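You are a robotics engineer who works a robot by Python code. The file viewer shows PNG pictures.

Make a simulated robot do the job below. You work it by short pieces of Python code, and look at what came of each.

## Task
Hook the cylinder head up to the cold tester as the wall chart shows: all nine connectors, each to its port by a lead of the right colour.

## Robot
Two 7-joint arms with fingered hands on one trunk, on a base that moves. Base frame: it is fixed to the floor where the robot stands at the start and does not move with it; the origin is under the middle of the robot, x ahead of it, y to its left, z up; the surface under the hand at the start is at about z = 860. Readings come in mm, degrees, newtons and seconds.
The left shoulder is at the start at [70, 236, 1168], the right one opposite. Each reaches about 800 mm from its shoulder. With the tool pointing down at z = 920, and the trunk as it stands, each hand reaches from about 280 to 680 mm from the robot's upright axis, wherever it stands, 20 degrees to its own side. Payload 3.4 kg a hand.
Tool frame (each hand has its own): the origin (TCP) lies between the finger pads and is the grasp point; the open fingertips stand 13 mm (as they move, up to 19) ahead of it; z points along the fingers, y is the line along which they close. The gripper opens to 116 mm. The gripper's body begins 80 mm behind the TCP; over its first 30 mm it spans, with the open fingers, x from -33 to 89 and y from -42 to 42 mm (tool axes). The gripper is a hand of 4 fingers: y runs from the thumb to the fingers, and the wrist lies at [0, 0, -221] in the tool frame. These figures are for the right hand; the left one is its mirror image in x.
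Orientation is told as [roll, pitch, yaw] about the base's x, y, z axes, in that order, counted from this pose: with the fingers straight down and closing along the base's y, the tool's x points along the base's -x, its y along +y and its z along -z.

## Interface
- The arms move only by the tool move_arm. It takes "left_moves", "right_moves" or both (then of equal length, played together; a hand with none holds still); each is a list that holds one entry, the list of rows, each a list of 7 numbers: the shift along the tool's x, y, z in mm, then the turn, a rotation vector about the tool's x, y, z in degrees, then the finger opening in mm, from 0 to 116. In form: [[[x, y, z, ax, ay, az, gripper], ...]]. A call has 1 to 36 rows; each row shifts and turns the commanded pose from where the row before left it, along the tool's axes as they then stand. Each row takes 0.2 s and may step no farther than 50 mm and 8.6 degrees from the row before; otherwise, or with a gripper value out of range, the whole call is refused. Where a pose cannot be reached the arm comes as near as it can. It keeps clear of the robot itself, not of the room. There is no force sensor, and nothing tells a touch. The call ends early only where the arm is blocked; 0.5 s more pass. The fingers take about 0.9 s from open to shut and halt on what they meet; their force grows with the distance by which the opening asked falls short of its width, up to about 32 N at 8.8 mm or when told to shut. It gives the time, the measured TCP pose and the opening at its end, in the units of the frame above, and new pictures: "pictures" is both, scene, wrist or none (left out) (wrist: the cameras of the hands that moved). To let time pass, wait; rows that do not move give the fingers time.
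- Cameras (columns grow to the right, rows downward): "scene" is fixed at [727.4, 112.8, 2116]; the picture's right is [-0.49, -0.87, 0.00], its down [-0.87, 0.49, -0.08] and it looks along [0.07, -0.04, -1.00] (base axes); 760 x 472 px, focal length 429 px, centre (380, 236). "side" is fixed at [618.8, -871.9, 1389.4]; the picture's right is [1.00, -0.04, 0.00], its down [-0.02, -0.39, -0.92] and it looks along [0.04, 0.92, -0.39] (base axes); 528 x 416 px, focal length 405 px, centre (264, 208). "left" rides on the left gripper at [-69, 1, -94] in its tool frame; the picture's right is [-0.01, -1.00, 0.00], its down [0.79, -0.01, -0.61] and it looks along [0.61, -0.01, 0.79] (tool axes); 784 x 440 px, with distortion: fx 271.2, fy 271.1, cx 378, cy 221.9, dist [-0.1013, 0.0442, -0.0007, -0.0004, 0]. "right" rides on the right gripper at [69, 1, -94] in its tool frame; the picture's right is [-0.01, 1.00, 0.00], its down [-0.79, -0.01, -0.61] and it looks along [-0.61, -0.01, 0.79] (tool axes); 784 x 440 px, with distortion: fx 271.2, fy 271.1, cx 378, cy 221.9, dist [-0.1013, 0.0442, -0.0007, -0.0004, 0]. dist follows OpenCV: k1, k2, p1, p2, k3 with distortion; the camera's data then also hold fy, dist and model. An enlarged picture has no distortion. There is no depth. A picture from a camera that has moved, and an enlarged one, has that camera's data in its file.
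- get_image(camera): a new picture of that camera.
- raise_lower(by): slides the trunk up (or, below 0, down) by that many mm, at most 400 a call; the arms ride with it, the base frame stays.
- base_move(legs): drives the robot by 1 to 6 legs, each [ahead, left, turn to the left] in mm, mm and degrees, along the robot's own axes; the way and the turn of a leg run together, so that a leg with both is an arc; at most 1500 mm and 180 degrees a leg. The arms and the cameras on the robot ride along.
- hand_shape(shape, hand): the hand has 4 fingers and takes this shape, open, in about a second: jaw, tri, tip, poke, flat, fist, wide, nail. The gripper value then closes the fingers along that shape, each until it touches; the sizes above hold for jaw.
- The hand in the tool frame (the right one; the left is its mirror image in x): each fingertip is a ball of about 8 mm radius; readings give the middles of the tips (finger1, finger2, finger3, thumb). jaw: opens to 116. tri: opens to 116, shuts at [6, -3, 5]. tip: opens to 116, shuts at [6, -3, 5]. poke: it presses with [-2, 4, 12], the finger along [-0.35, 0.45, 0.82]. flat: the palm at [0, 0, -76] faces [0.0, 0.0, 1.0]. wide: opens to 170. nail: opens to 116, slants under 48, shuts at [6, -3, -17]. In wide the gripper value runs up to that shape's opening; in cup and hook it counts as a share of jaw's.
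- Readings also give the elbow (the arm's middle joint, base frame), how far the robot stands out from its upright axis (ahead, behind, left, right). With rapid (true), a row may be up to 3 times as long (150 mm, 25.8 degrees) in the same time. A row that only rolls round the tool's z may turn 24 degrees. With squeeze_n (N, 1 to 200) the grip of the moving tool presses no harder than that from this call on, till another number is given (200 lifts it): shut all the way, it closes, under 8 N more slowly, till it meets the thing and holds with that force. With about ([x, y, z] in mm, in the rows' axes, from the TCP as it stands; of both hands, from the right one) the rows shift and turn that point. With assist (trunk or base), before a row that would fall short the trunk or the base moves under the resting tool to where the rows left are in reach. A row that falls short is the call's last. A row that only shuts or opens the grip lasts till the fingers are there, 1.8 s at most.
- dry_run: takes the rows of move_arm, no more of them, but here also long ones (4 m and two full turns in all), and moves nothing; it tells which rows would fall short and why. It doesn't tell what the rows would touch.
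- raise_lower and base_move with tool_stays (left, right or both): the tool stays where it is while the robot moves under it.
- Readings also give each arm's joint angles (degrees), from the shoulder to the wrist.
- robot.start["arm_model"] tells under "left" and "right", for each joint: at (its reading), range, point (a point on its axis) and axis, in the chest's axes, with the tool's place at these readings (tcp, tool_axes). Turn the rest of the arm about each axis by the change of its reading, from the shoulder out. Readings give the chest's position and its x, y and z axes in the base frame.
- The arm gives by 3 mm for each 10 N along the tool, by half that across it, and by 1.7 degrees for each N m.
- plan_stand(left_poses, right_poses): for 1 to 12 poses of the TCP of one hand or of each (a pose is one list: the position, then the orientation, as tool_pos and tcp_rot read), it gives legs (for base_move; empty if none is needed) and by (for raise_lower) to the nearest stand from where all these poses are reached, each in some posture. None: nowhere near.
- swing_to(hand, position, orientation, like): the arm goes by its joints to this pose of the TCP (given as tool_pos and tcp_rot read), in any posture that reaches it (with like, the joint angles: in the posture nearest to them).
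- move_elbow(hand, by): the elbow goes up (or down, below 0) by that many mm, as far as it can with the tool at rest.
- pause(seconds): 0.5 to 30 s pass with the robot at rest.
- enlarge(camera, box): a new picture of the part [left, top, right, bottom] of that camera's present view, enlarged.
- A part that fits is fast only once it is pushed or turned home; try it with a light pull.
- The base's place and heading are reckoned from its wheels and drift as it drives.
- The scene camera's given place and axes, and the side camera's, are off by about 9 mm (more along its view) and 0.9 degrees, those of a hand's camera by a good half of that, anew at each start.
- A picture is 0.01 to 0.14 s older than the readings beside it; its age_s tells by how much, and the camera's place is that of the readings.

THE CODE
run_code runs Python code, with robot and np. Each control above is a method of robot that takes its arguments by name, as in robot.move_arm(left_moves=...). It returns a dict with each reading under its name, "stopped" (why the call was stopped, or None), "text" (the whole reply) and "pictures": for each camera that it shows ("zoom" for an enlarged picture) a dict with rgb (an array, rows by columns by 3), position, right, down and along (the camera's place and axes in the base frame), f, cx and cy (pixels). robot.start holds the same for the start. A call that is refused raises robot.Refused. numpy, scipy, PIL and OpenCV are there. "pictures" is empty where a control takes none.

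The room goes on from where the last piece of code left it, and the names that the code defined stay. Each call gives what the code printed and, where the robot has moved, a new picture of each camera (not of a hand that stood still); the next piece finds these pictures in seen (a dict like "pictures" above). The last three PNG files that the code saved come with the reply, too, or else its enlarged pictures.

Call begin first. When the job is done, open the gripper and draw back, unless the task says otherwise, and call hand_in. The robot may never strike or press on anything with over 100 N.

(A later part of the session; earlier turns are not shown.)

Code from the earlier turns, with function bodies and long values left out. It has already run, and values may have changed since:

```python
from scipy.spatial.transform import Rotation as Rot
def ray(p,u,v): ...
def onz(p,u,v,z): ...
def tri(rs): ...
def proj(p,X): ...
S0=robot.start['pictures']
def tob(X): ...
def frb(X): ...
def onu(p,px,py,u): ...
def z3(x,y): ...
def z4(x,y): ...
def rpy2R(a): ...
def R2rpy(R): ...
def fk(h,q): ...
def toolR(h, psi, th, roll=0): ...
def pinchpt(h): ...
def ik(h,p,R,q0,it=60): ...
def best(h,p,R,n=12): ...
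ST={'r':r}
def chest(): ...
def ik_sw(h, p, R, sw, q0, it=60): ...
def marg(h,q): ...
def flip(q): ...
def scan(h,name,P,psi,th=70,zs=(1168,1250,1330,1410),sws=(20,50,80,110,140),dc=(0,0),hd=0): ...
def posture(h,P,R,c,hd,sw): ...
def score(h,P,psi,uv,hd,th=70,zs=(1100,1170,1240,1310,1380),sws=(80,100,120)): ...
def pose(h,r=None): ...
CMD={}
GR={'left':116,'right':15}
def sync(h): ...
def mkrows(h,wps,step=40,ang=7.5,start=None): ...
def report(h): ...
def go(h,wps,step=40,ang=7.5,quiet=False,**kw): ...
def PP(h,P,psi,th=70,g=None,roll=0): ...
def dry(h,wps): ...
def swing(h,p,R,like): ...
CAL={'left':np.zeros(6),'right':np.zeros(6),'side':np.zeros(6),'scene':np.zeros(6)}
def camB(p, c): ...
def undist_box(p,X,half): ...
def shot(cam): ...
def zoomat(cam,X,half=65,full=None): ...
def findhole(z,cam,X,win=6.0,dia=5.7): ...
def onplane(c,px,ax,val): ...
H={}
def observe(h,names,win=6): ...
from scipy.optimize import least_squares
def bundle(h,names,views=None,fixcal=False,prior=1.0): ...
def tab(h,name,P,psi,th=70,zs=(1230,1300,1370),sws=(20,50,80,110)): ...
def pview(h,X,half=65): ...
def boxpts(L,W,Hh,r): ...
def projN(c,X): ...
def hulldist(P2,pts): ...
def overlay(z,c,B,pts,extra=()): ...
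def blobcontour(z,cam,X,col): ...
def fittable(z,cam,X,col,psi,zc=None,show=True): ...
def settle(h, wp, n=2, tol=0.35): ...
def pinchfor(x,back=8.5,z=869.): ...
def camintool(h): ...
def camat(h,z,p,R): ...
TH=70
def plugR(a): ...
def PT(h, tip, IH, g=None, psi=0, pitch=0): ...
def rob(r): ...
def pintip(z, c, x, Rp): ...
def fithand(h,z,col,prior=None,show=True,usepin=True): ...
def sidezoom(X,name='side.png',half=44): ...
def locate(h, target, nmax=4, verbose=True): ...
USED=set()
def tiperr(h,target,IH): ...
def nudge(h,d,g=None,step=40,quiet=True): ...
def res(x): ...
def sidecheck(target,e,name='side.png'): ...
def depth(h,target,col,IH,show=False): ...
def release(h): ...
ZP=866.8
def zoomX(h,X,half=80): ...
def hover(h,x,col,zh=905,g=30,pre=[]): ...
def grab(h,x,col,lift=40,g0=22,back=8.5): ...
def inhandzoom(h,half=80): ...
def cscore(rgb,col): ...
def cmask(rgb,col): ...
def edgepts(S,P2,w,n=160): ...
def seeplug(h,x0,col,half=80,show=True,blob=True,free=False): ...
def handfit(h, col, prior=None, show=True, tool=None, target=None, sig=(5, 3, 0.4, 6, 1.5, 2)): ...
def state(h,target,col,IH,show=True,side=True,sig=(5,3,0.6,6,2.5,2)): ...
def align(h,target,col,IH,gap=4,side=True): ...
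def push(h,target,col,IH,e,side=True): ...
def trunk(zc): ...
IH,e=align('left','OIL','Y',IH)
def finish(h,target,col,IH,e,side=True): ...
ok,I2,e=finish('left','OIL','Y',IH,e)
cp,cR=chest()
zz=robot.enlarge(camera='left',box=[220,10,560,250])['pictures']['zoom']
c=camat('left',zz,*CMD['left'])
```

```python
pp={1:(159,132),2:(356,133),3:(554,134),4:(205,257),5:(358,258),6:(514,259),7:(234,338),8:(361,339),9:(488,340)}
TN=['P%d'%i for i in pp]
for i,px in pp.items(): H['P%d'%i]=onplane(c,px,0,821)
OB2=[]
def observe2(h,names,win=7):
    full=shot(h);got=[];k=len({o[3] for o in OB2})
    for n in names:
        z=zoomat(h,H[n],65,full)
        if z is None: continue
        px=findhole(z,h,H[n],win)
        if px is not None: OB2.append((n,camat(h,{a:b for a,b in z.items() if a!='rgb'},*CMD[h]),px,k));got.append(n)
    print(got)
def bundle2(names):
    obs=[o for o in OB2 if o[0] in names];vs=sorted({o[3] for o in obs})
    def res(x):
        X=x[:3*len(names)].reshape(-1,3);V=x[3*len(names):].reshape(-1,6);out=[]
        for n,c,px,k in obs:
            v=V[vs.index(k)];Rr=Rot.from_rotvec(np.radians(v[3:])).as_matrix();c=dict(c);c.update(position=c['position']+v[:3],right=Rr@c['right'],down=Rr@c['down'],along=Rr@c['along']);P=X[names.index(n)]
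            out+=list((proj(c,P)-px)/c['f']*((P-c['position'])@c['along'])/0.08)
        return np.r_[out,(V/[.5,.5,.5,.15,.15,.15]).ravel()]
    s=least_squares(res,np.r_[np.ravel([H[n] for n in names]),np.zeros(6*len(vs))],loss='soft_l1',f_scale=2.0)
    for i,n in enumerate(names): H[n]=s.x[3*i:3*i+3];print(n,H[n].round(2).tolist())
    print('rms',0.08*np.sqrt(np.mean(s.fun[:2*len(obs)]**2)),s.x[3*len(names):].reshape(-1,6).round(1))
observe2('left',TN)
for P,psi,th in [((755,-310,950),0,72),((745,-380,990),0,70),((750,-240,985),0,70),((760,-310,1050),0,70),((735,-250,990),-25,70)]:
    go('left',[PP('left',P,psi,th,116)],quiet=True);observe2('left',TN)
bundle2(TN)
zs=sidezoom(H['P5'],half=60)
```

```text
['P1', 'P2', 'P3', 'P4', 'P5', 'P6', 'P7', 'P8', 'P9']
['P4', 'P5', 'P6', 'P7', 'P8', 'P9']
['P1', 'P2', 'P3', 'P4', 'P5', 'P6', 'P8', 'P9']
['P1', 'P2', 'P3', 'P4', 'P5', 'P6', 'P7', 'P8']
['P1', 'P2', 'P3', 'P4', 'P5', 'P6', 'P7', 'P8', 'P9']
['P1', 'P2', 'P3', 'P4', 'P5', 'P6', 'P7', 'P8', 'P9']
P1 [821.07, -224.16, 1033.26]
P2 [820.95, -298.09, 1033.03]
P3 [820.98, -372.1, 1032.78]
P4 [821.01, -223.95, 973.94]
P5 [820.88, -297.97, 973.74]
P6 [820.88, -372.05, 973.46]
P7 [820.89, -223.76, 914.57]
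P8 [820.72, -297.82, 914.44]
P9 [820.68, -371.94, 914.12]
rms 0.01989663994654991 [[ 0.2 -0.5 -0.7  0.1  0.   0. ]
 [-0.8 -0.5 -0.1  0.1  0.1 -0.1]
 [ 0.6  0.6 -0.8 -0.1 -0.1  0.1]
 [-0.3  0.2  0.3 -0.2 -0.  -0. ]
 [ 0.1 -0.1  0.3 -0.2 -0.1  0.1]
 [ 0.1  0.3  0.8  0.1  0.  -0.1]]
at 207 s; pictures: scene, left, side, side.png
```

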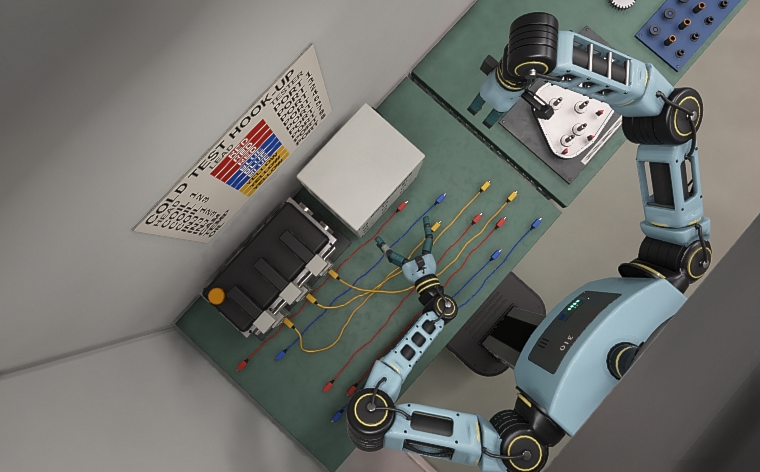

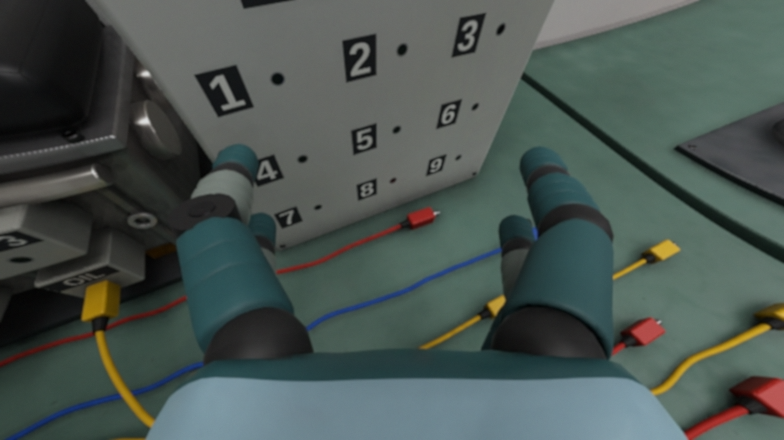

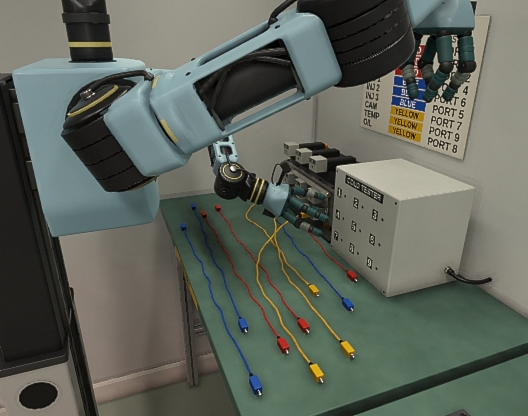

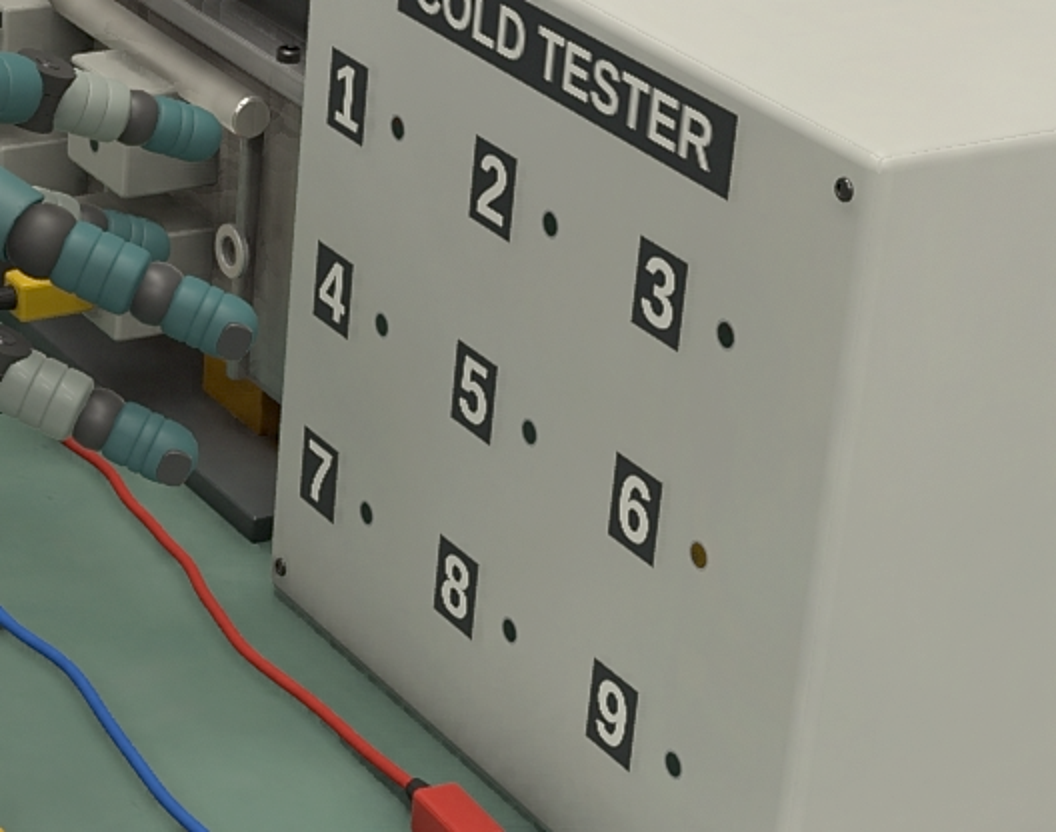

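```python
SC={'head':CAL['side'].copy()}
sp=dict(P1=(398,128),P2=(550,224),P3=(726,335),P4=(382,325),P5=(530,432),P6=(699,555),P7=(366,513),P8=(510,630),P9=(673,764))
def res(x): 
    c=camB(zs,x);return np.r_[np.ravel([(proj(c,H[n])-np.array(px)/2)/0.3 for n,px in sp.items()]),x[:3]/12,x[3:]/1.0]
so=least_squares(res,CAL['side']);SC['tester']=so.x;print(so.x,so.cost)
CAL['side']=SC['tester']
xp=hover('left',[680,-348,ZP,-90],'Y',910,pre=[PP('left',(700,-300,980),-50,70,30)])
```

```text
[-0.5 -0.2 17.   0.3 -0.2  0.1] 2.610323962977098
left pinch [ 678.3 -339.1  910.1] err [-1.7  0.4  0.1] rot [-0.1  0.2  0. ] w 29.9 q [  86.   25. -139.   87. -135.  -37.  -62.] elb [ 566.   27. 1241.] zc 1283.1 
plug [683.57, -344.42, 866.79, -91.24, -0.01, 0.09] inliers 143
at 209 s; pictures: scene, left, side, ov.png
```

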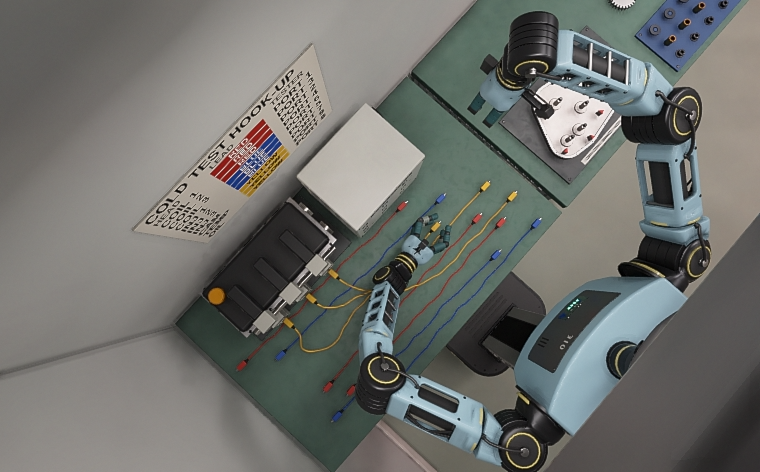

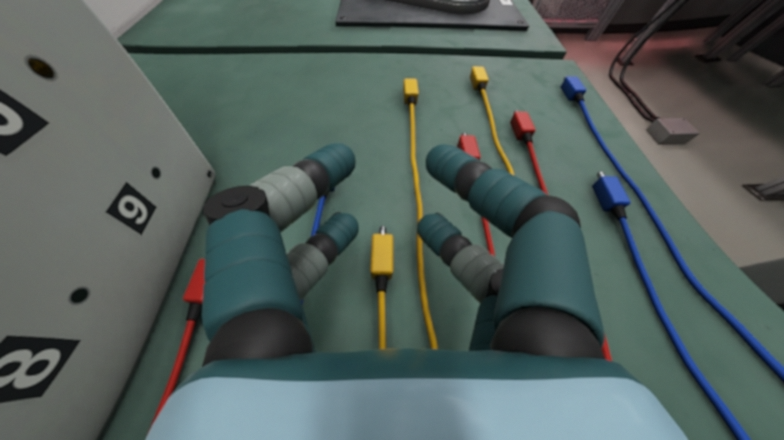

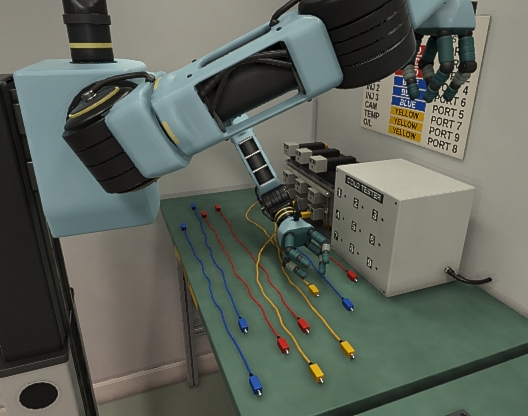

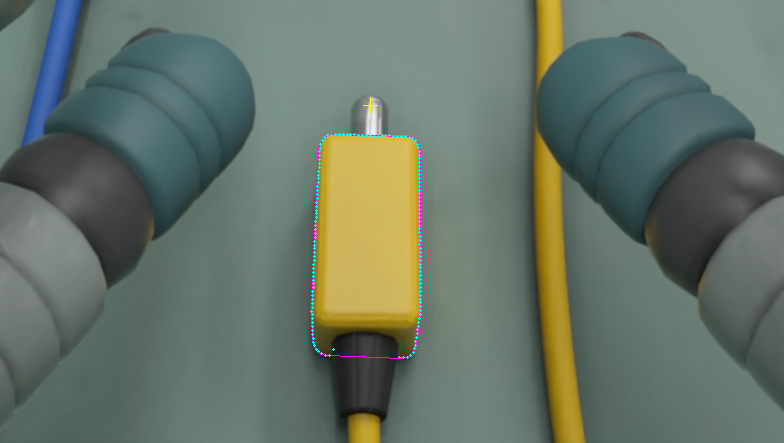

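```python
IH=grab('left',xp,'Y',lift=40,g0=20)
go('left',[PP('left',(700,-300,930),-55,70),PP('left',(735,-240,935),-10,70),PT('left',H['P7']+[-30,0,3],IH)],step=20,ang=5)
IH,e=align('left','P7','Y',IH)
```

```text
plug [683.32, -344.18, 866.82, -91.94, 0.01, 0.07] inliers 144
left pinch [ 684.5 -336.1  867.8] err [ 1.  -0.4 -0.9] rot [0.2 0.2 0.3] w 20.1 q [  79.   20. -140.   74. -137.  -43.  -61.] elb [ 568.    3. 1211.] zc 1283.1 
[[-19.3, 4.5, 0.1], [19.0, 12.0, 3.7], [18.9, -11.9, 4.5], [-18.9, -6.4, 2.0]]
inhand [7.92, 1.03, -1.89, -0.27, 1.39, -0.44] tip [31.91, 0.92, -1.31] cost 11.7 [129]
left pinch [ 723.6 -259.1  932.7] err [-36.1 -35.1  13.1] rot [ -0.   -1.3 -24.7] w 9.2 q [ -23.   -8.  -15.  116. -164.   30. -121.] elb [ 234. -119. 1027.] zc 1284.3 
inhand [7.06, 0.76, 0.83, -1.44, 1.9, -1.41] tip [31.04, 0.16, 1.62] cost 39.2 [109, 55]
   tip-hole [-68.39, -47.9, 21.11] yaw -25.9 pitch 1.8 lag [ 35.5  35.  -14.5]
inhand [7.02, 0.76, 0.86, -1.52, 2.15, -1.35] tip [30.99, 0.12, 1.76] cost 39.7 [109, 56]
   tip-hole [-68.04, -48.93, 20.89] yaw -26.0 pitch 2.0 lag [ 55.   36.1 -19.8]
inhand [5.31, 0.85, 1.18, -9.77, 0.87, -3.37] tip [28.96, -3.22, 1.55] cost 53.4 [53, 54]
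   tip-hole [3.03, -31.99, 2.25] yaw -34.1 pitch 0.6 lag [ 44.7  66.  -22.3]
left pinch [ 798.3 -242.1  915.1] err [-45.3 -67.2  22. ] rot [ -0.3  -1.7 -25.6] w 9.6 q [  -6.   -5.  -11.  100. -157.   30. -121.] elb [ 311. -100. 1010.] zc 1284.7
at 220 s; pictures: scene, left, side, ov.png
```

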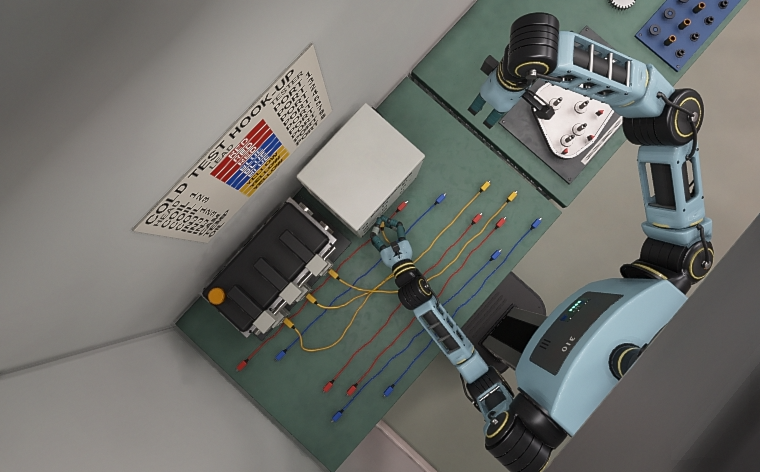

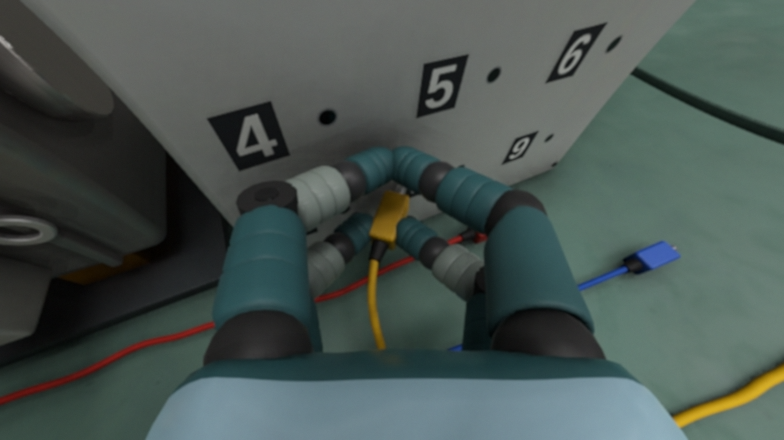

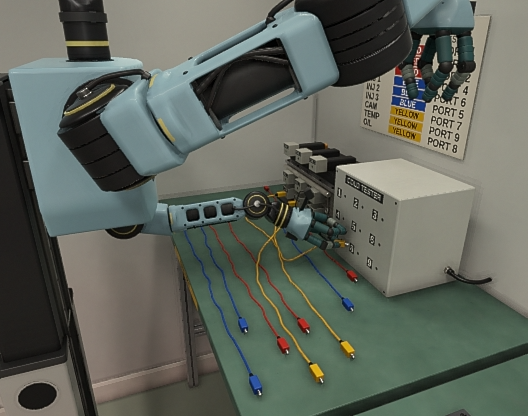

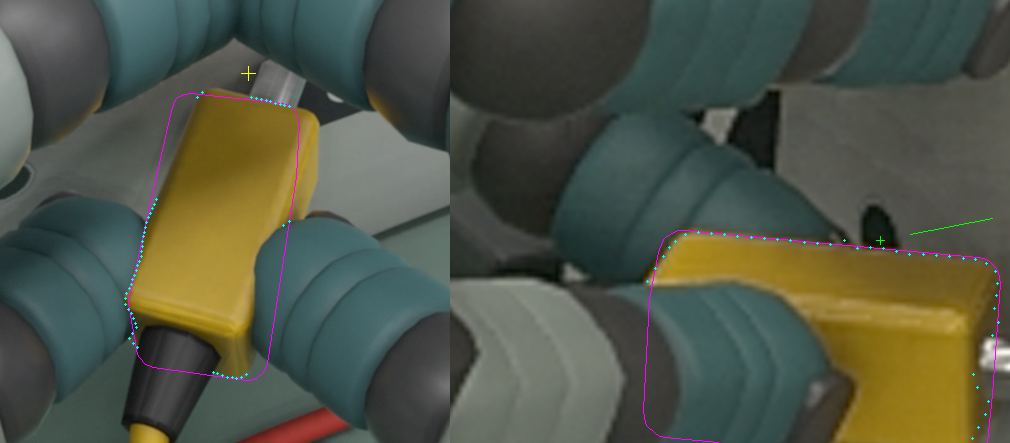

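```python
print(ST['r']['text']);print([k for k in ST['r'].keys()])
sync('left')
def go(h,wps,step=40,ang=7.5,quiet=False,tol=4,**kw):
    wps=[(np.array(p,float),R,GR[h] if g is None else g) for p,R,g in wps]
    rows,end=mkrows(h,wps,step,ang)
    for i in range(0,len(rows),36):
        r=robot.move_arm(**{h+'_moves':[rows[i:i+36]]},**kw);ST['r']=r
        short='short' in r['text'] or 'reach' in r['text']
        if r['stopped'] or short: break
    GR[h]=wps[-1][2];CMD[h]=end
    p,R=pose(h);ea=np.degrees(Rot.from_matrix(R@end[1].T).magnitude());bad=r['stopped'] or short or np.linalg.norm(p-end[0])>tol or ea>2.5
    if not quiet or bad: report(h)
    if bad: print(r['text'][:600]);raise RuntimeError('arm is not where it was sent')
    return r
def nudge(h,d,g=None,step=40,quiet=True,tol=13): return go(h,[(CMD[h][0]+np.array(d,float),CMD[h][1],g)],step=step,quiet=quiet,tol=tol)
nudge('left',[-30,0,0],step=10,quiet=False,tol=30)
```

```text
time: 220.0
left_tool_pos: [835.6, 27.9, 934.7]
left_tcp_rot: [0.1, -69.8, -5.5]
left_gripper_width: 9.6
left_shape: jaw
left_fingertips: [[-19.3, 4.5, 0.1], [19.2, 12.4, 4.7], [19.4, -9.8, 2.7], [-19.0, -6.0, 1.8]]
left_joint angles: [-6.0, -5.2, -10.8, 100.3, -157.3, 29.5, -120.9]
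left_elbow: [326.1, 5.9, 1009.6]
right_tool_pos: [893.2, -241.4, 1313.2]
right_tcp_rot: [0.1, 0.0, 18.9]
right_gripper_width: 13.9
right_shape: tip
right_fingertips: [[18.9, 14.9, 5.3], [-19.4, 15.1, 4.4], [-19.6, -15.5, 5.2], [18.8, -15.0, 5.0]]
right_joint angles: [117.0, 29.6, -86.9, 62.7, -75.6, 115.1, 126.9]
right_elbow: [718.9, -451.2, 1396.8]
left joints allow a turn about the tool's z of: [60.0, -10.0]
trunk travel left (down, up): [-792.0, 148.0]
robot x, y, heading: [326.2, -214.0, 19.0]
stands out: [580.0, 263.0, 293.0, 412.0]
chest position: [328.3, -215.0, 1284.7]
chest axes: [[0.9467, 0.3221, 0.0008], [-0.3221, 0.9467, 0.0003], [-0.0007, -0.0006, 1.0]]
['stopped', 'text', 'time', 'left_tool_pos', 'left_tcp_rot', 'left_gripper_width', 'left_shape', 'left_fingertips', 'left_joint angles', 'left_elbow', 'right_tool_pos', 'right_tcp_rot', 'right_gripper_width', 'right_shape', 'right_fingertips', 'right_joint angles', 'right_elbow', "left joints allow a turn about the tool's z of", 'trunk travel left (down, up)', 'robot x, y, heading', 'stands out', 'chest position', 'chest axes', 'pictures']
left pinch [ 774.  -244.7  914.5] err [ 5.6 -2.6 -0.6] rot [-0.  -0.2  0.1] w 9.6 q [ -12.   -5.  -12.  106. -159.   28. -121.] elb [ 284. -102. 1014.] zc 1284.5
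at 222 s; pictures: scene, left, side
```

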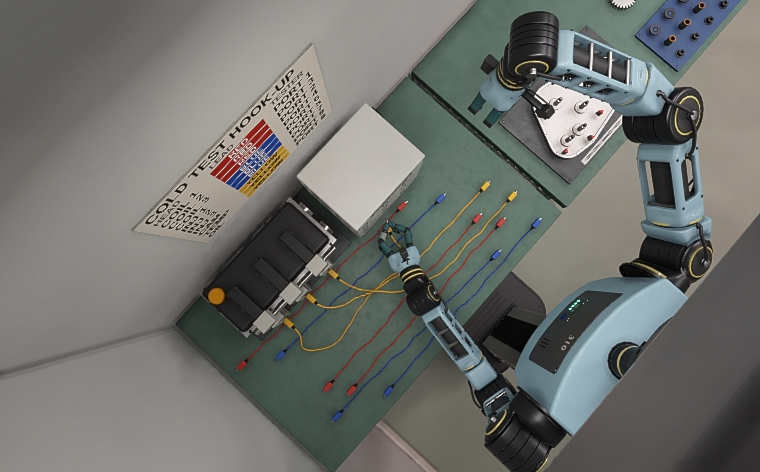

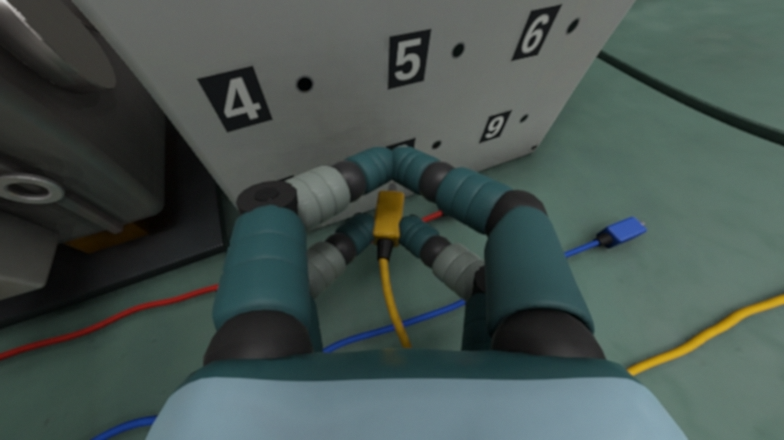

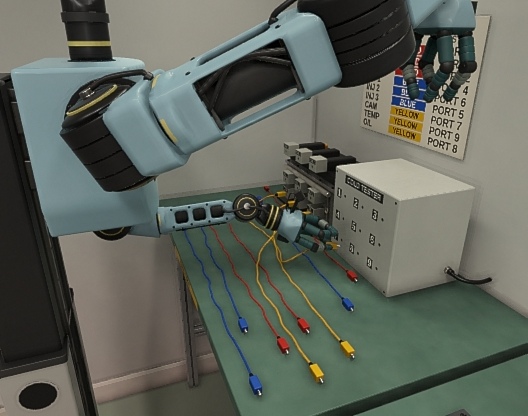

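```python
sync('left')
go('left',[PP('left',(715,-275,945),-32,70)],step=20)
IH=handfit('left','Y',sig=(5,3,1,10,6,6))
cp,cR=chest()
def swingpath(h,P,psi,th,sw):
    cp,_=chest();qc=np.array(ST['r'][h+'_joint angles']);p,R,_=PP(h,P,psi,th);q,E=posture(h,P,R,cp,0,sw);print(qc,'->',q)
    for t in np.linspace(0,1,9):
        pp,RR,pts,_=fk(h,qc+(q-qc)*t);print(pp+cp,pts[3]+cp,pts[5]+cp,RR[:,2].round(2).tolist())
    return p,R,q
p,R,q=swingpath('left',(715,-275,945),-32,70,95)
dry('left',[PP('left',(735,-240,935),0,70)])
```

```text
left pinch [ 714.9 -274.3  944.2] err [-0.   0.7 -0.8] rot [ 0.2  0.1 -0.2] w 9.2 q [ -20.   -1.  -17.  119. -156.   35. -122.] elb [ 241.  -88. 1019.] zc 1284.0 
inhand [8.23, 0.82, -1.44, -5.44, 7.38, -1.39] tip [31.93, -1.44, 1.64] cost 12.8 [121]
[ -19.9   -1.   -16.7  118.8 -156.4   34.6 -122. ] -> [  68.9   43.1 -118.1  117.9  -32.4  -51.5 -160.7]
[ 714.5 -274.5  967.4] [ 244.3  -86.1 1017.8] [ 537.9 -164.2 1042.6] [0.8, -0.5, -0.34]
[ 710.  -366.9 1082. ] [ 294.3  -65.5 1009.9] [ 552.  -211.8 1081.5] [0.71, -0.7, 0.0]
[ 669.4 -427.3 1160.2] [ 343.7  -44.3 1012.8] [ 547.9 -249.9 1107.3] [0.55, -0.8, 0.24]
[ 625.4 -461.  1194.7] [ 390.   -22.3 1025.9] [ 534.9 -274.7 1116.3] [0.41, -0.84, 0.35]
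[ 599.2 -475.4 1189.5] [ 431.1    0.6 1048.3] [ 521.8 -283.9 1109.7] [0.35, -0.86, 0.36]
[ 599.3 -472.  1152. ] [ 465.    24.1 1078.4] [ 514.9 -276.3 1092.4] [0.38, -0.88, 0.27]
[ 625.5 -444.2 1092.1] [ 489.9   48.1 1114.4] [ 516.8 -252.4 1071.1] [0.49, -0.87, 0.09]
[ 669.8 -380.9 1023.8] [ 504.6   72.1 1153.9] [ 526.5 -214.5 1052.3] [0.65, -0.75, -0.13]
[ 716.5 -276.   964.6] [ 508.5   95.6 1194.1] [ 540.1 -165.7 1040.3] [0.8, -0.5, -0.34]
left hand would fall short: row 2, 3, 4, 5 (row 2: the arm would meet the robot's body; short by 9.0 mm and 6.0 degrees; another posture of the arm reaches the last pose; with assist the robot looks for a place from which the rows are in reach)
left fingertips at the last pose, as now bent (base frame): [[780.0, 18.0, 972.0], [768.0, 21.0, 935.0], [774.0, -1.0, 936.0], [783.0, 8.0, 972.0]] 5
at 223 s; pictures: scene, left, side, ov.png
```

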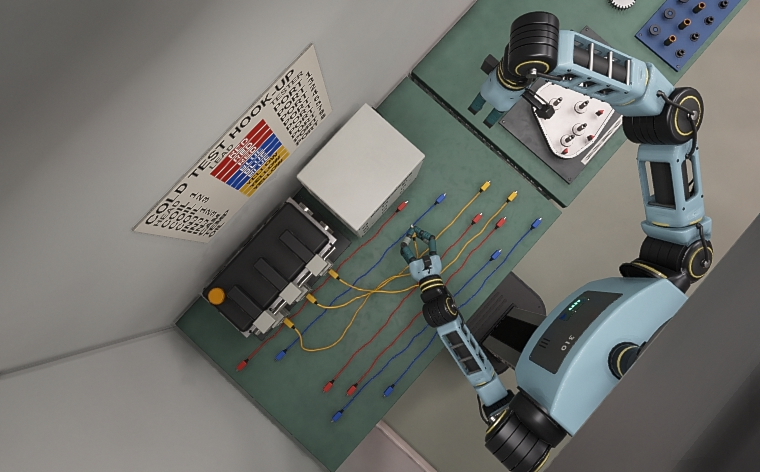

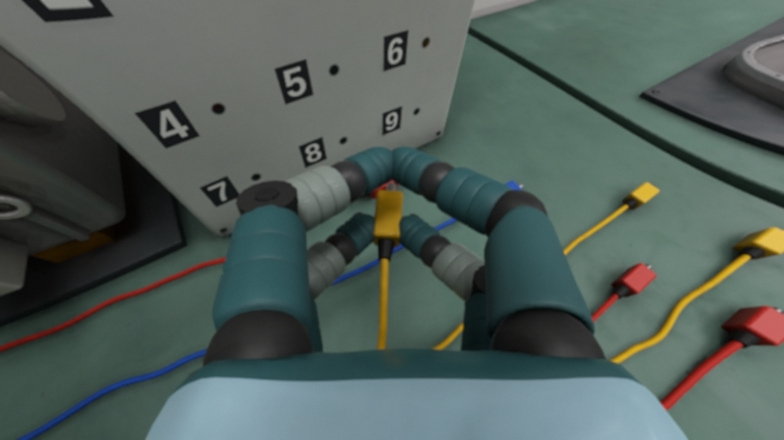

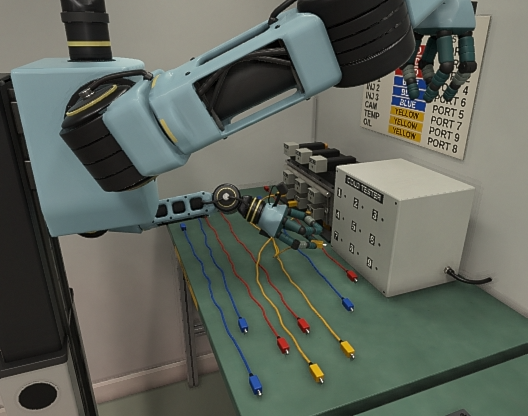

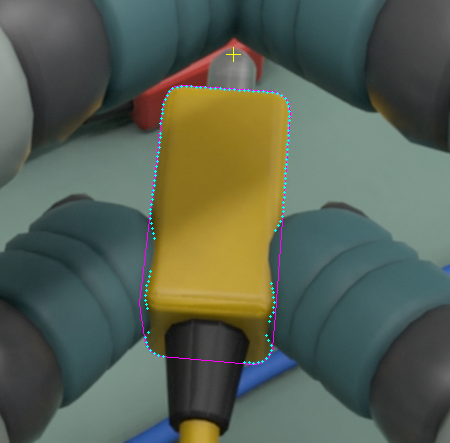

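```python
def dry(h,wps,step=40,ang=7.5,verbose=True):
    rows,_=mkrows(h,[(np.array(p,float),R,GR[h] if g is None else g) for p,R,g in wps],step,ang)
    t=robot.dry_run(**{h+'_moves':[rows[:36]]})['text'];ok='fall short' not in t
    if verbose or not ok: print(t.split('\n')[0],len(rows))
    return ok
w=[PP('left',(690,-300,905),-55,70),PP('left',(695,-335,871),-68,70)]
if dry('left',w,20,5):
    go('left',w,step=20,ang=5);nudge('left',[0,0,0],24);nudge('left',[0,0,50],step=15,quiet=False)
```

```text
every row is in reach 8
left pinch [ 695.1 -334.3  871.5] err [0.2 0.7 0.5] rot [-0.1  0.1 -0.1] w 9.2 q [   4.   20.  -33.   91.  -96.   39. -163.] elb [ 351.    4. 1026.] zc 1284.8 
left pinch [ 695.  -334.1  920.1] err [ 0.   0.9 -0.9] rot [ 0.1  0.2 -0.2] w 24.4 q [   5.   24.  -33.  102. -104.   40. -149.] elb [ 360.   21. 1028.] zc 1284.8
at 228 s; pictures: scene, left, side
```

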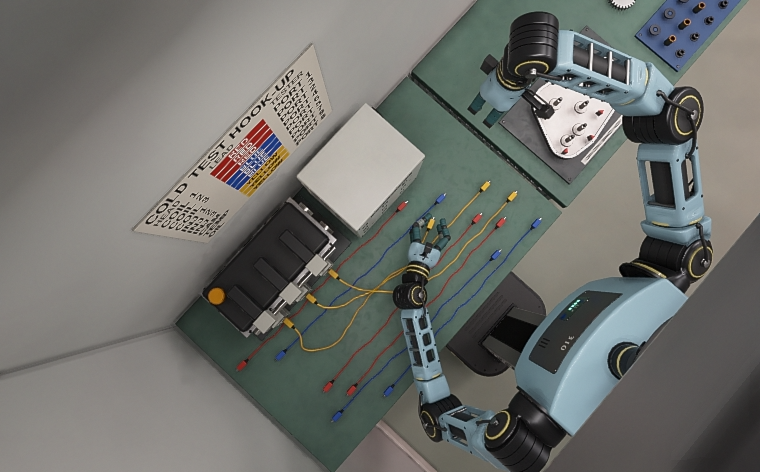

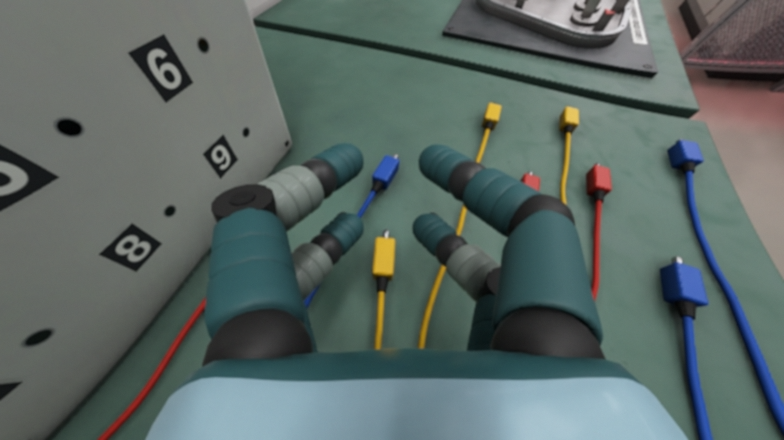

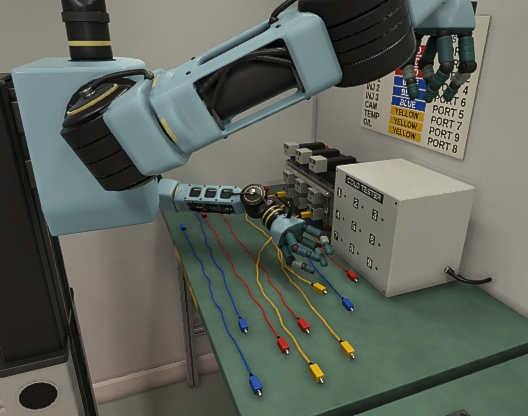

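```python
go('left',[PP('left',(690,-320,960),-60,70)])
r=robot.move_elbow(hand='left',by=220);ST['r']=r;report('left')
```

```text
left pinch [ 689.2 -318.6  959.5] err [-0.8  1.4 -0.5] rot [0.  0.1 0. ] w 24.4 q [  -1.   26.  -30.  114. -120.   37. -130.] elb [ 335.   33. 1032.] zc 1284.8 
left pinch [ 689.8 -318.6  959.9] err [-0.2  1.5 -0.1] rot [-0.2 -0.1  0. ] w 24.4 q [  39.   50.  -78.  114. -162.   10.  -58.] elb [ 439.  116. 1137.] zc 1284.3
at 230 s; pictures: scene, left, side
```

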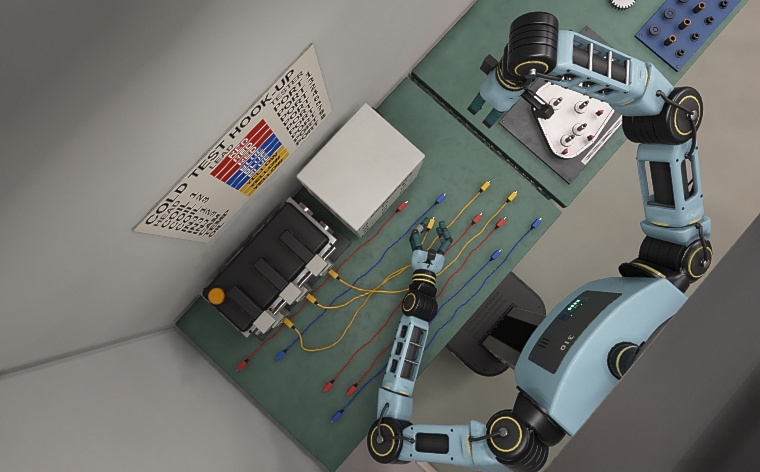

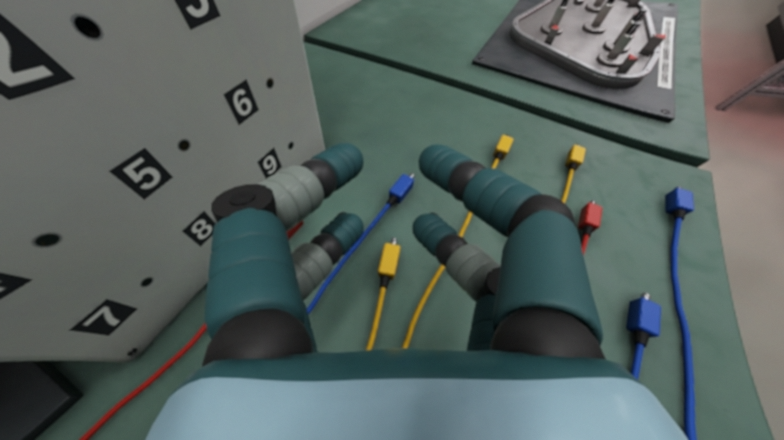

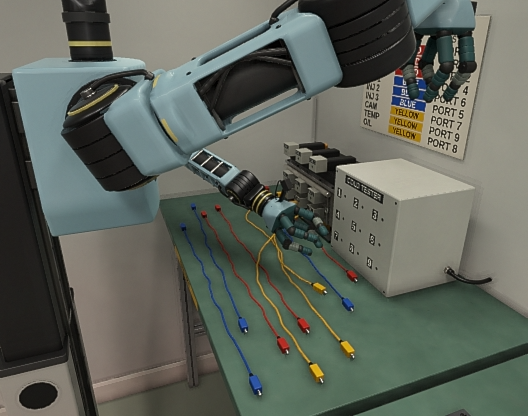

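```python
p,R,q=swingpath('left',(690,-320,975),-60,70,110)
```

```text
[  38.9   49.8  -77.6  114.4 -161.6    9.8  -58. ] -> [  86.7   42.1 -129.3  116.   -55.3  -24.8 -137.7]
[ 689.5 -319.3  982.1] [ 441.5  118.4 1134.7] [ 584.8 -139.1 1056.7] [0.47, -0.81, -0.34]
[ 666.7 -342.9  991.8] [ 456.6  114.7 1144.2] [ 583.6 -149.2 1059.8] [0.38, -0.87, -0.31]
[ 648.8 -359.2 1002.1] [ 470.9  111.2 1155.5] [ 582.3 -156.7 1062.2] [0.3, -0.91, -0.27]
[ 637.8 -368.9 1011. ] [ 484.2  107.9 1168.4] [ 581.2 -161.5 1064. ] [0.26, -0.94, -0.24]
[ 634.4 -372.7 1017. ] [ 496.2  104.8 1183. ] [ 580.5 -163.4 1065.2] [0.24, -0.95, -0.22]
[ 638.8 -370.6 1018.6] [ 506.8  101.9 1199. ] [ 580.6 -162.4 1066.2] [0.26, -0.94, -0.21]
[ 650.6 -362.2 1015.2] [ 515.8   99.2 1216.3] [ 581.6 -158.3 1067.1] [0.31, -0.92, -0.23]
[ 668.5 -346.4 1006.9] [ 523.1   96.7 1234.8] [ 583.7 -151.3 1068.4] [0.38, -0.88, -0.28]
[ 690.9 -321.6  994.6] [ 528.5   94.5 1254.4] [ 586.9 -141.4 1070.3] [0.47, -0.81, -0.34]
at 230 s; pictures: none, as the robot has not moved
```

```python
swing('left',p,R,q)
xp=hover('left',[698,-343,ZP,-70],'Y',905)
IH=grab('left',xp,'Y',lift=50,g0=20)
w=[PP('left',(700,-325,945),-70,88),PP('left',(735,-250,945),-10,88),PT('left',H['P7']+[-35,0,10],IH)]
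dry('left',w,20,5)
w2=[PP('left',(700,-300,930),-55,70),PP('left',(735,-240,935),-10,70),PT('left',H['P7']+[-30,0,3],IH)]
dry('left',w2,20,5)
```

```text
left pinch [ 691.  -319.6  975.6] err [0.9 0.5 0.6] rot [-0.1 -0.1  0.1] w 24.4 q [  86.   44. -128.  117.  -55.  -24. -140.] elb [ 527.   99. 1250.] zc 1283.2 
left pinch [ 696.  -335.   905.6] err [1.  0.  0.6] rot [-0.2  0.2 -0.2] w 30.2 q [  74.   36. -124.   97. -104.  -21.  -98.] elb [ 532.   67. 1208.] zc 1286.2 
plug [698.14, -341.49, 866.8, -72.46, -0.01, 0.11] inliers 144
plug [698.62, -340.68, 866.73, -73.02, -0.09, 0.09] inliers 144
left pinch [ 696.8 -332.5  869.1] err [ 0.7 -0.   0.4] rot [ 0.1  0.  -0.1] w 21.4 q [  73.   30. -131.   87. -112.  -28.  -88.] elb [ 543.   43. 1198.] zc 1286.2 
[[-19.1, 3.7, 0.8], [19.1, 12.4, 3.8], [19.1, -11.0, 4.3], [-18.8, -7.4, 0.4]]
inhand [9.02, 1.34, -1.95, -1.07, 0.92, -0.3] tip [33.01, 0.89, -1.56] cost 10.4 [111]
every row is in reach 21
every row is in reach 16
at 243 s; pictures: scene, left, side, ov.png
```

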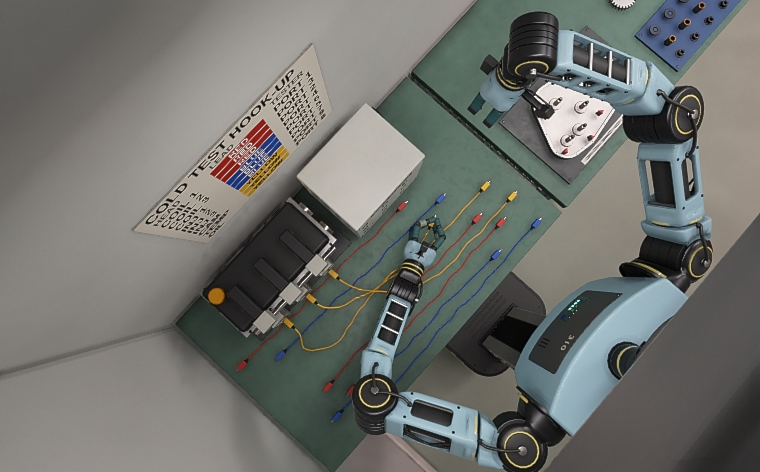

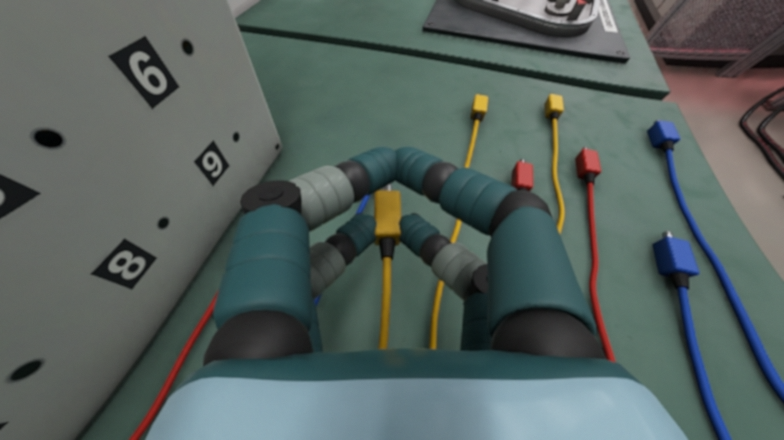

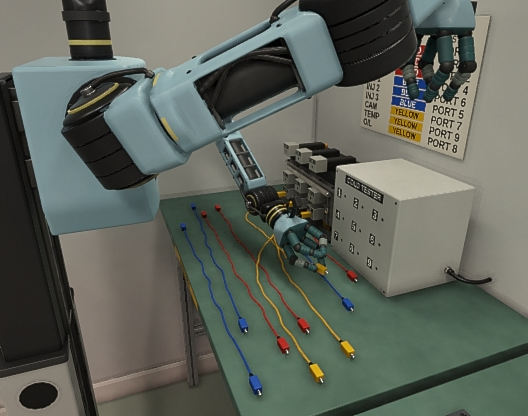

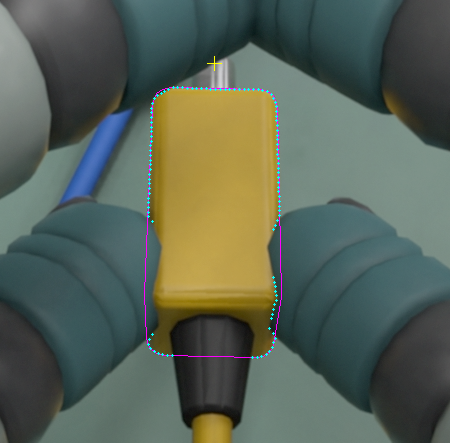

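```python
def align(h,target,col,IH,gap=4,side=True):
    CAL['side']=SC['tester' if target[0]=='P' else 'head']
    IH,e=state(h,target,col,IH,True,side)
    assert np.abs(IH['x'][3:]).max()<8 and e[0]<-15,'check the plug'
    go(h,[PT(h,H[target]+[-gap-7,0,0],IH)],step=15,quiet=True)
    IH,e=state(h,target,col,IH,True,side);d=np.array([-gap,0,0.1])-e
    assert np.abs(d-[7,0,0]).max()<3.5,'unexpected offset'
    nudge(h,d,tol=4)
    IH,e=state(h,target,col,IH,True,side);report(h);return IH,e
go('left',w,step=20,ang=5)
IH,e=align('left','P7','Y',IH)
```

```text
left pinch [ 754.1 -225.2  926.1] err [ 1.2  0.1 -0.6] rot [-0.1 -0.1  0.1] w 10.8 q [  48.   34.  -96.  109.  -25.  -80. -168.] elb [ 489.   55. 1117.] zc 1285.3 
inhand [7.78, 1.66, 0.05, 0.04, 1.06, 1.31] tip [31.78, 1.68, 0.5] cost 27.7 [100, 52]
   tip-hole [-35.51, 0.57, 12.77] yaw 1.2 pitch 0.3 lag [-0.7  0.2 -0.6]
inhand [7.9, 1.57, -0.07, 0.71, 0.38, 0.84] tip [31.9, 1.86, 0.09] cost 28.5 [98, 52]
   tip-hole [-10.33, -0.08, 1.12] yaw 0.9 pitch -0.4 lag [-0.5  0.4 -1.4]
inhand [7.94, 1.65, -0.18, 0.18, 0.65, 1.21] tip [31.94, 1.72, 0.09] cost 29.1 [99, 52]
   tip-hole [-3.57, 0.07, 0.08] yaw 0.3 pitch -0.2 lag [-0.9  0.1 -1.4]
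left pinch [ 785.  -225.8  913.8] err [ 0.5 -0.5  0.1] rot [-0.  -0.3  0.1] w 10.8 q [  56.   31. -103.  102.  -21.  -75. -162.] elb [ 513.   45. 1138.] zc 1285.7
at 258 s; pictures: scene, left, side, ov.png
```

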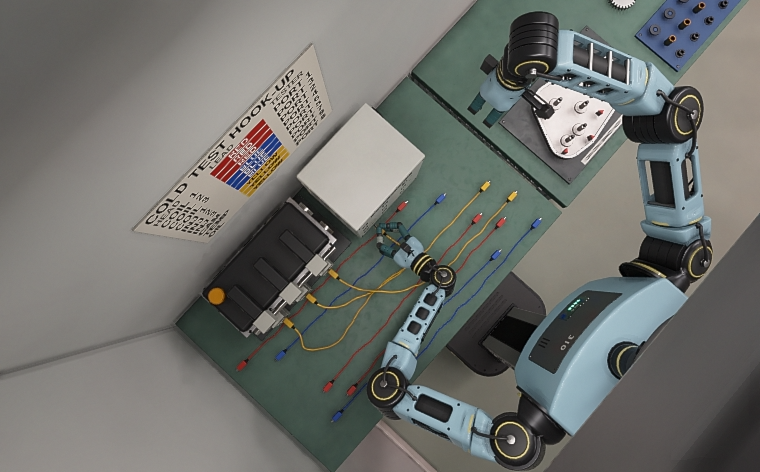

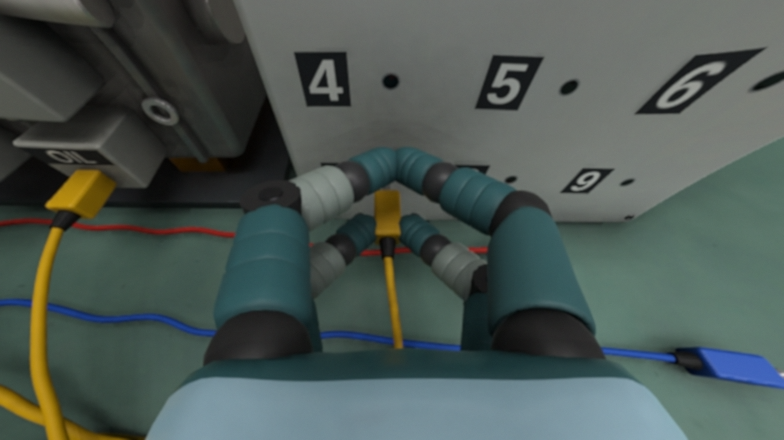

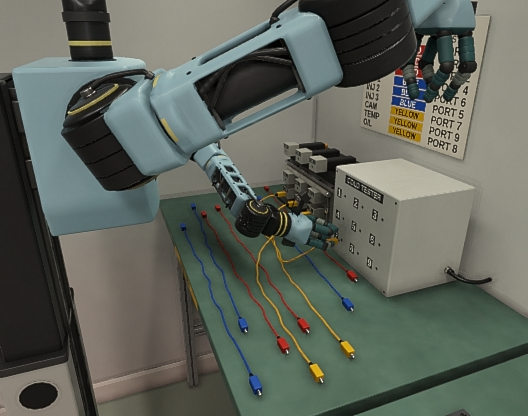

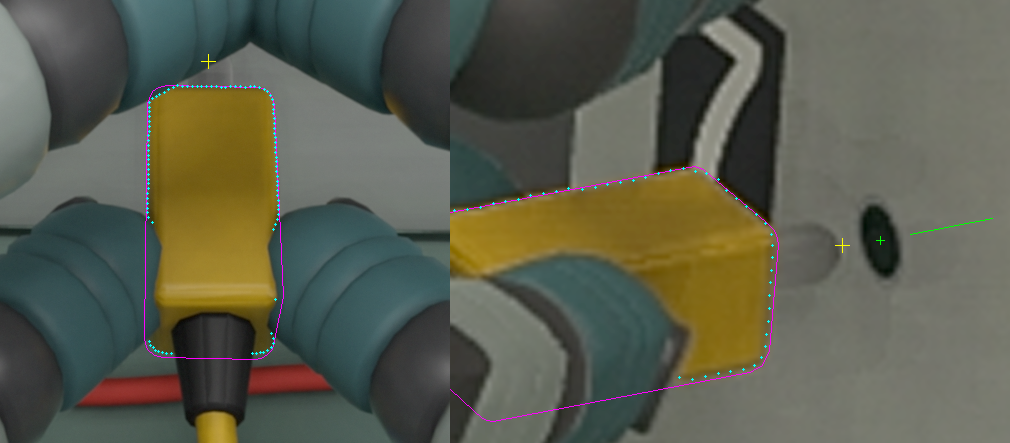

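```python
ok,I2,e=finish('left','P7','Y',IH,e)
```

```text
inhand [7.64, 1.7, 0.0, 0.04, 1.68, 1.31] tip [31.63, 1.71, 0.71] cost 33.4 [102, 52]
   tip-hole [2.23, -0.0, 0.19] yaw 0.2 pitch 0.8 lag [ 0.1  0.1 -0.9]
inhand [7.14, 1.74, -0.16, 0.05, 0.42, 1.34] tip [31.14, 1.76, 0.01] cost 31.0 [103, 52]
   tip-hole [5.06, 0.04, 0.11] yaw 0.1 pitch -0.7 lag [ 2.7  0.1 -1.3]
inhand [6.8, 1.88, -0.15, 0.1, 0.02, 1.38] tip [30.8, 1.92, -0.14] cost 33.5 [105, 52]
   tip-hole [6.48, -0.04, 0.04] yaw 0.1 pitch -1.4 lag [ 4.8  0.3 -1.3]
inhand [6.91, 1.82, -0.03, 0.02, -0.06, 1.41] tip [30.91, 1.83, -0.06] cost 31.3 [102, 49]
   tip-hole [10.33, -0.1, -0.23] yaw 0.0 pitch -1.5 lag [ 3.6  0.3 -0.9]
inhand [7.97, 1.59, 0.04, -0.39, 1.24, 1.54] tip [31.96, 1.43, 0.55] cost 28.2 [93, 51]
   tip-hole [10.28, 0.02, -0.13] yaw -0.3 pitch 0.2 lag [-2.8 -0.2 -0.6]
HOME
left pinch [ 742.3 -224.9  972.6] err [ 0.9  0.5 -1.3] rot [-0.  0.  0.] w 26.1 q [  67.   34. -111.  119.  -13.  -87. -162.] elb [ 531.   59. 1180.] zc 1284.4
at 281 s; pictures: scene, left, side, ov.png
```

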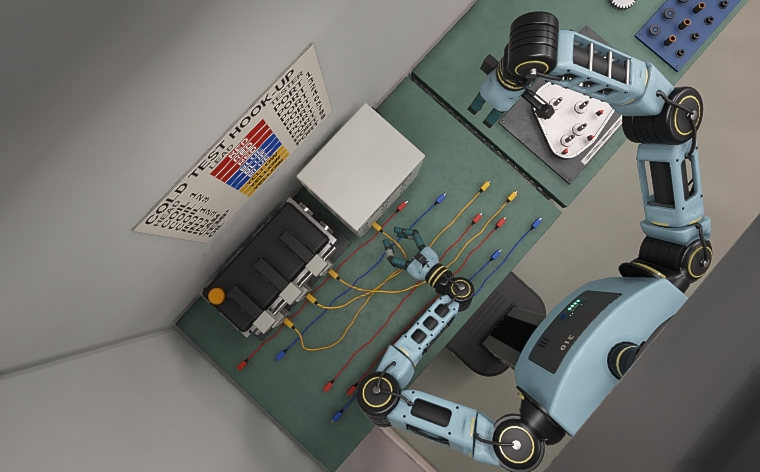

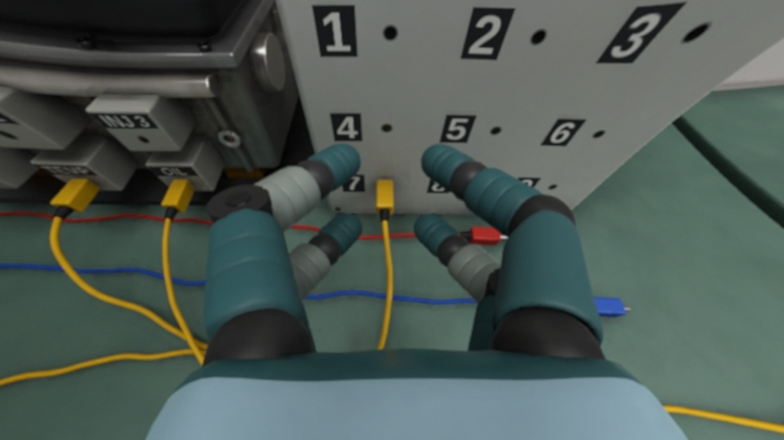

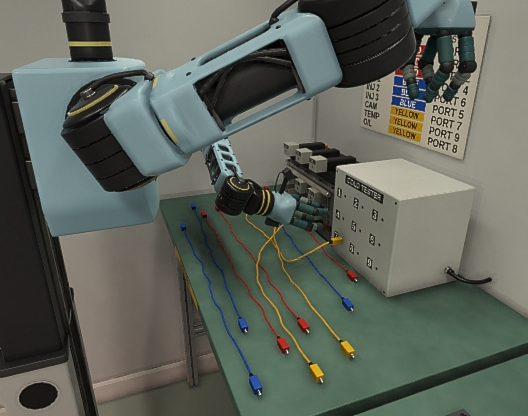

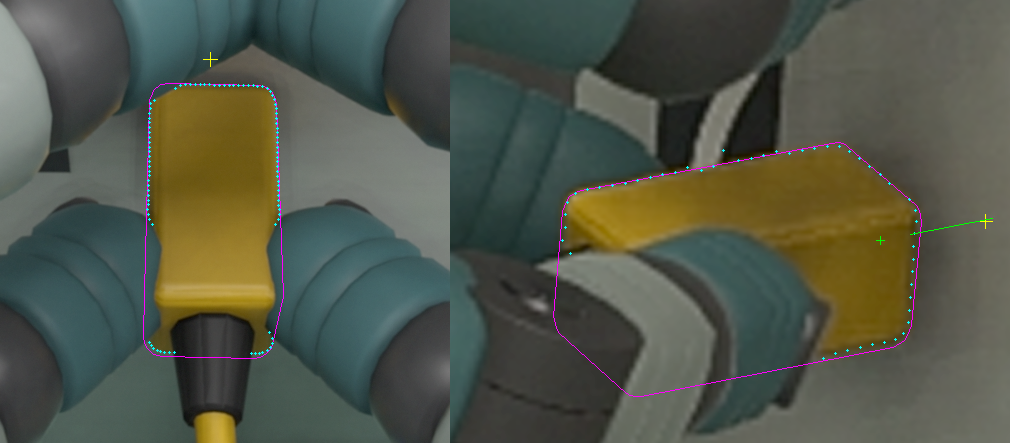

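```python
def gd(h,w,step=40,ang=7.5,**k):
    assert dry(h,w,step,ang,False),'not in reach'
    return go(h,w,step=step,ang=ang,**k)
def hover(h,x,col,zh=905,g=30,pre=[]):
    gd(h,pre+[PP(h,pinchfor(np.array(x,float),z=zh),x[3],TH,g)]);return seeplug(h,x,col)
xp=hover('left',[655,-530,ZP,-90],'Y',910,pre=[PP('left',(700,-380,980),-45,85,30),PP('left',(660,-490,940),-85,80,30)])
```

```text
left pinch [ 656.1 -522.2  909.1] err [ 1.1 -0.7 -0.9] rot [-0.1  0.1 -0.4] w 29.6 q [  79.   -3. -133.   71. -116.  -26.  -69.] elb [ 575. -105. 1215.] zc 1285.0 
plug [653.9, -531.68, 866.84, -90.12, 0.0, 0.04] inliers 144
at 285 s; pictures: scene, left, side, ov.png
```

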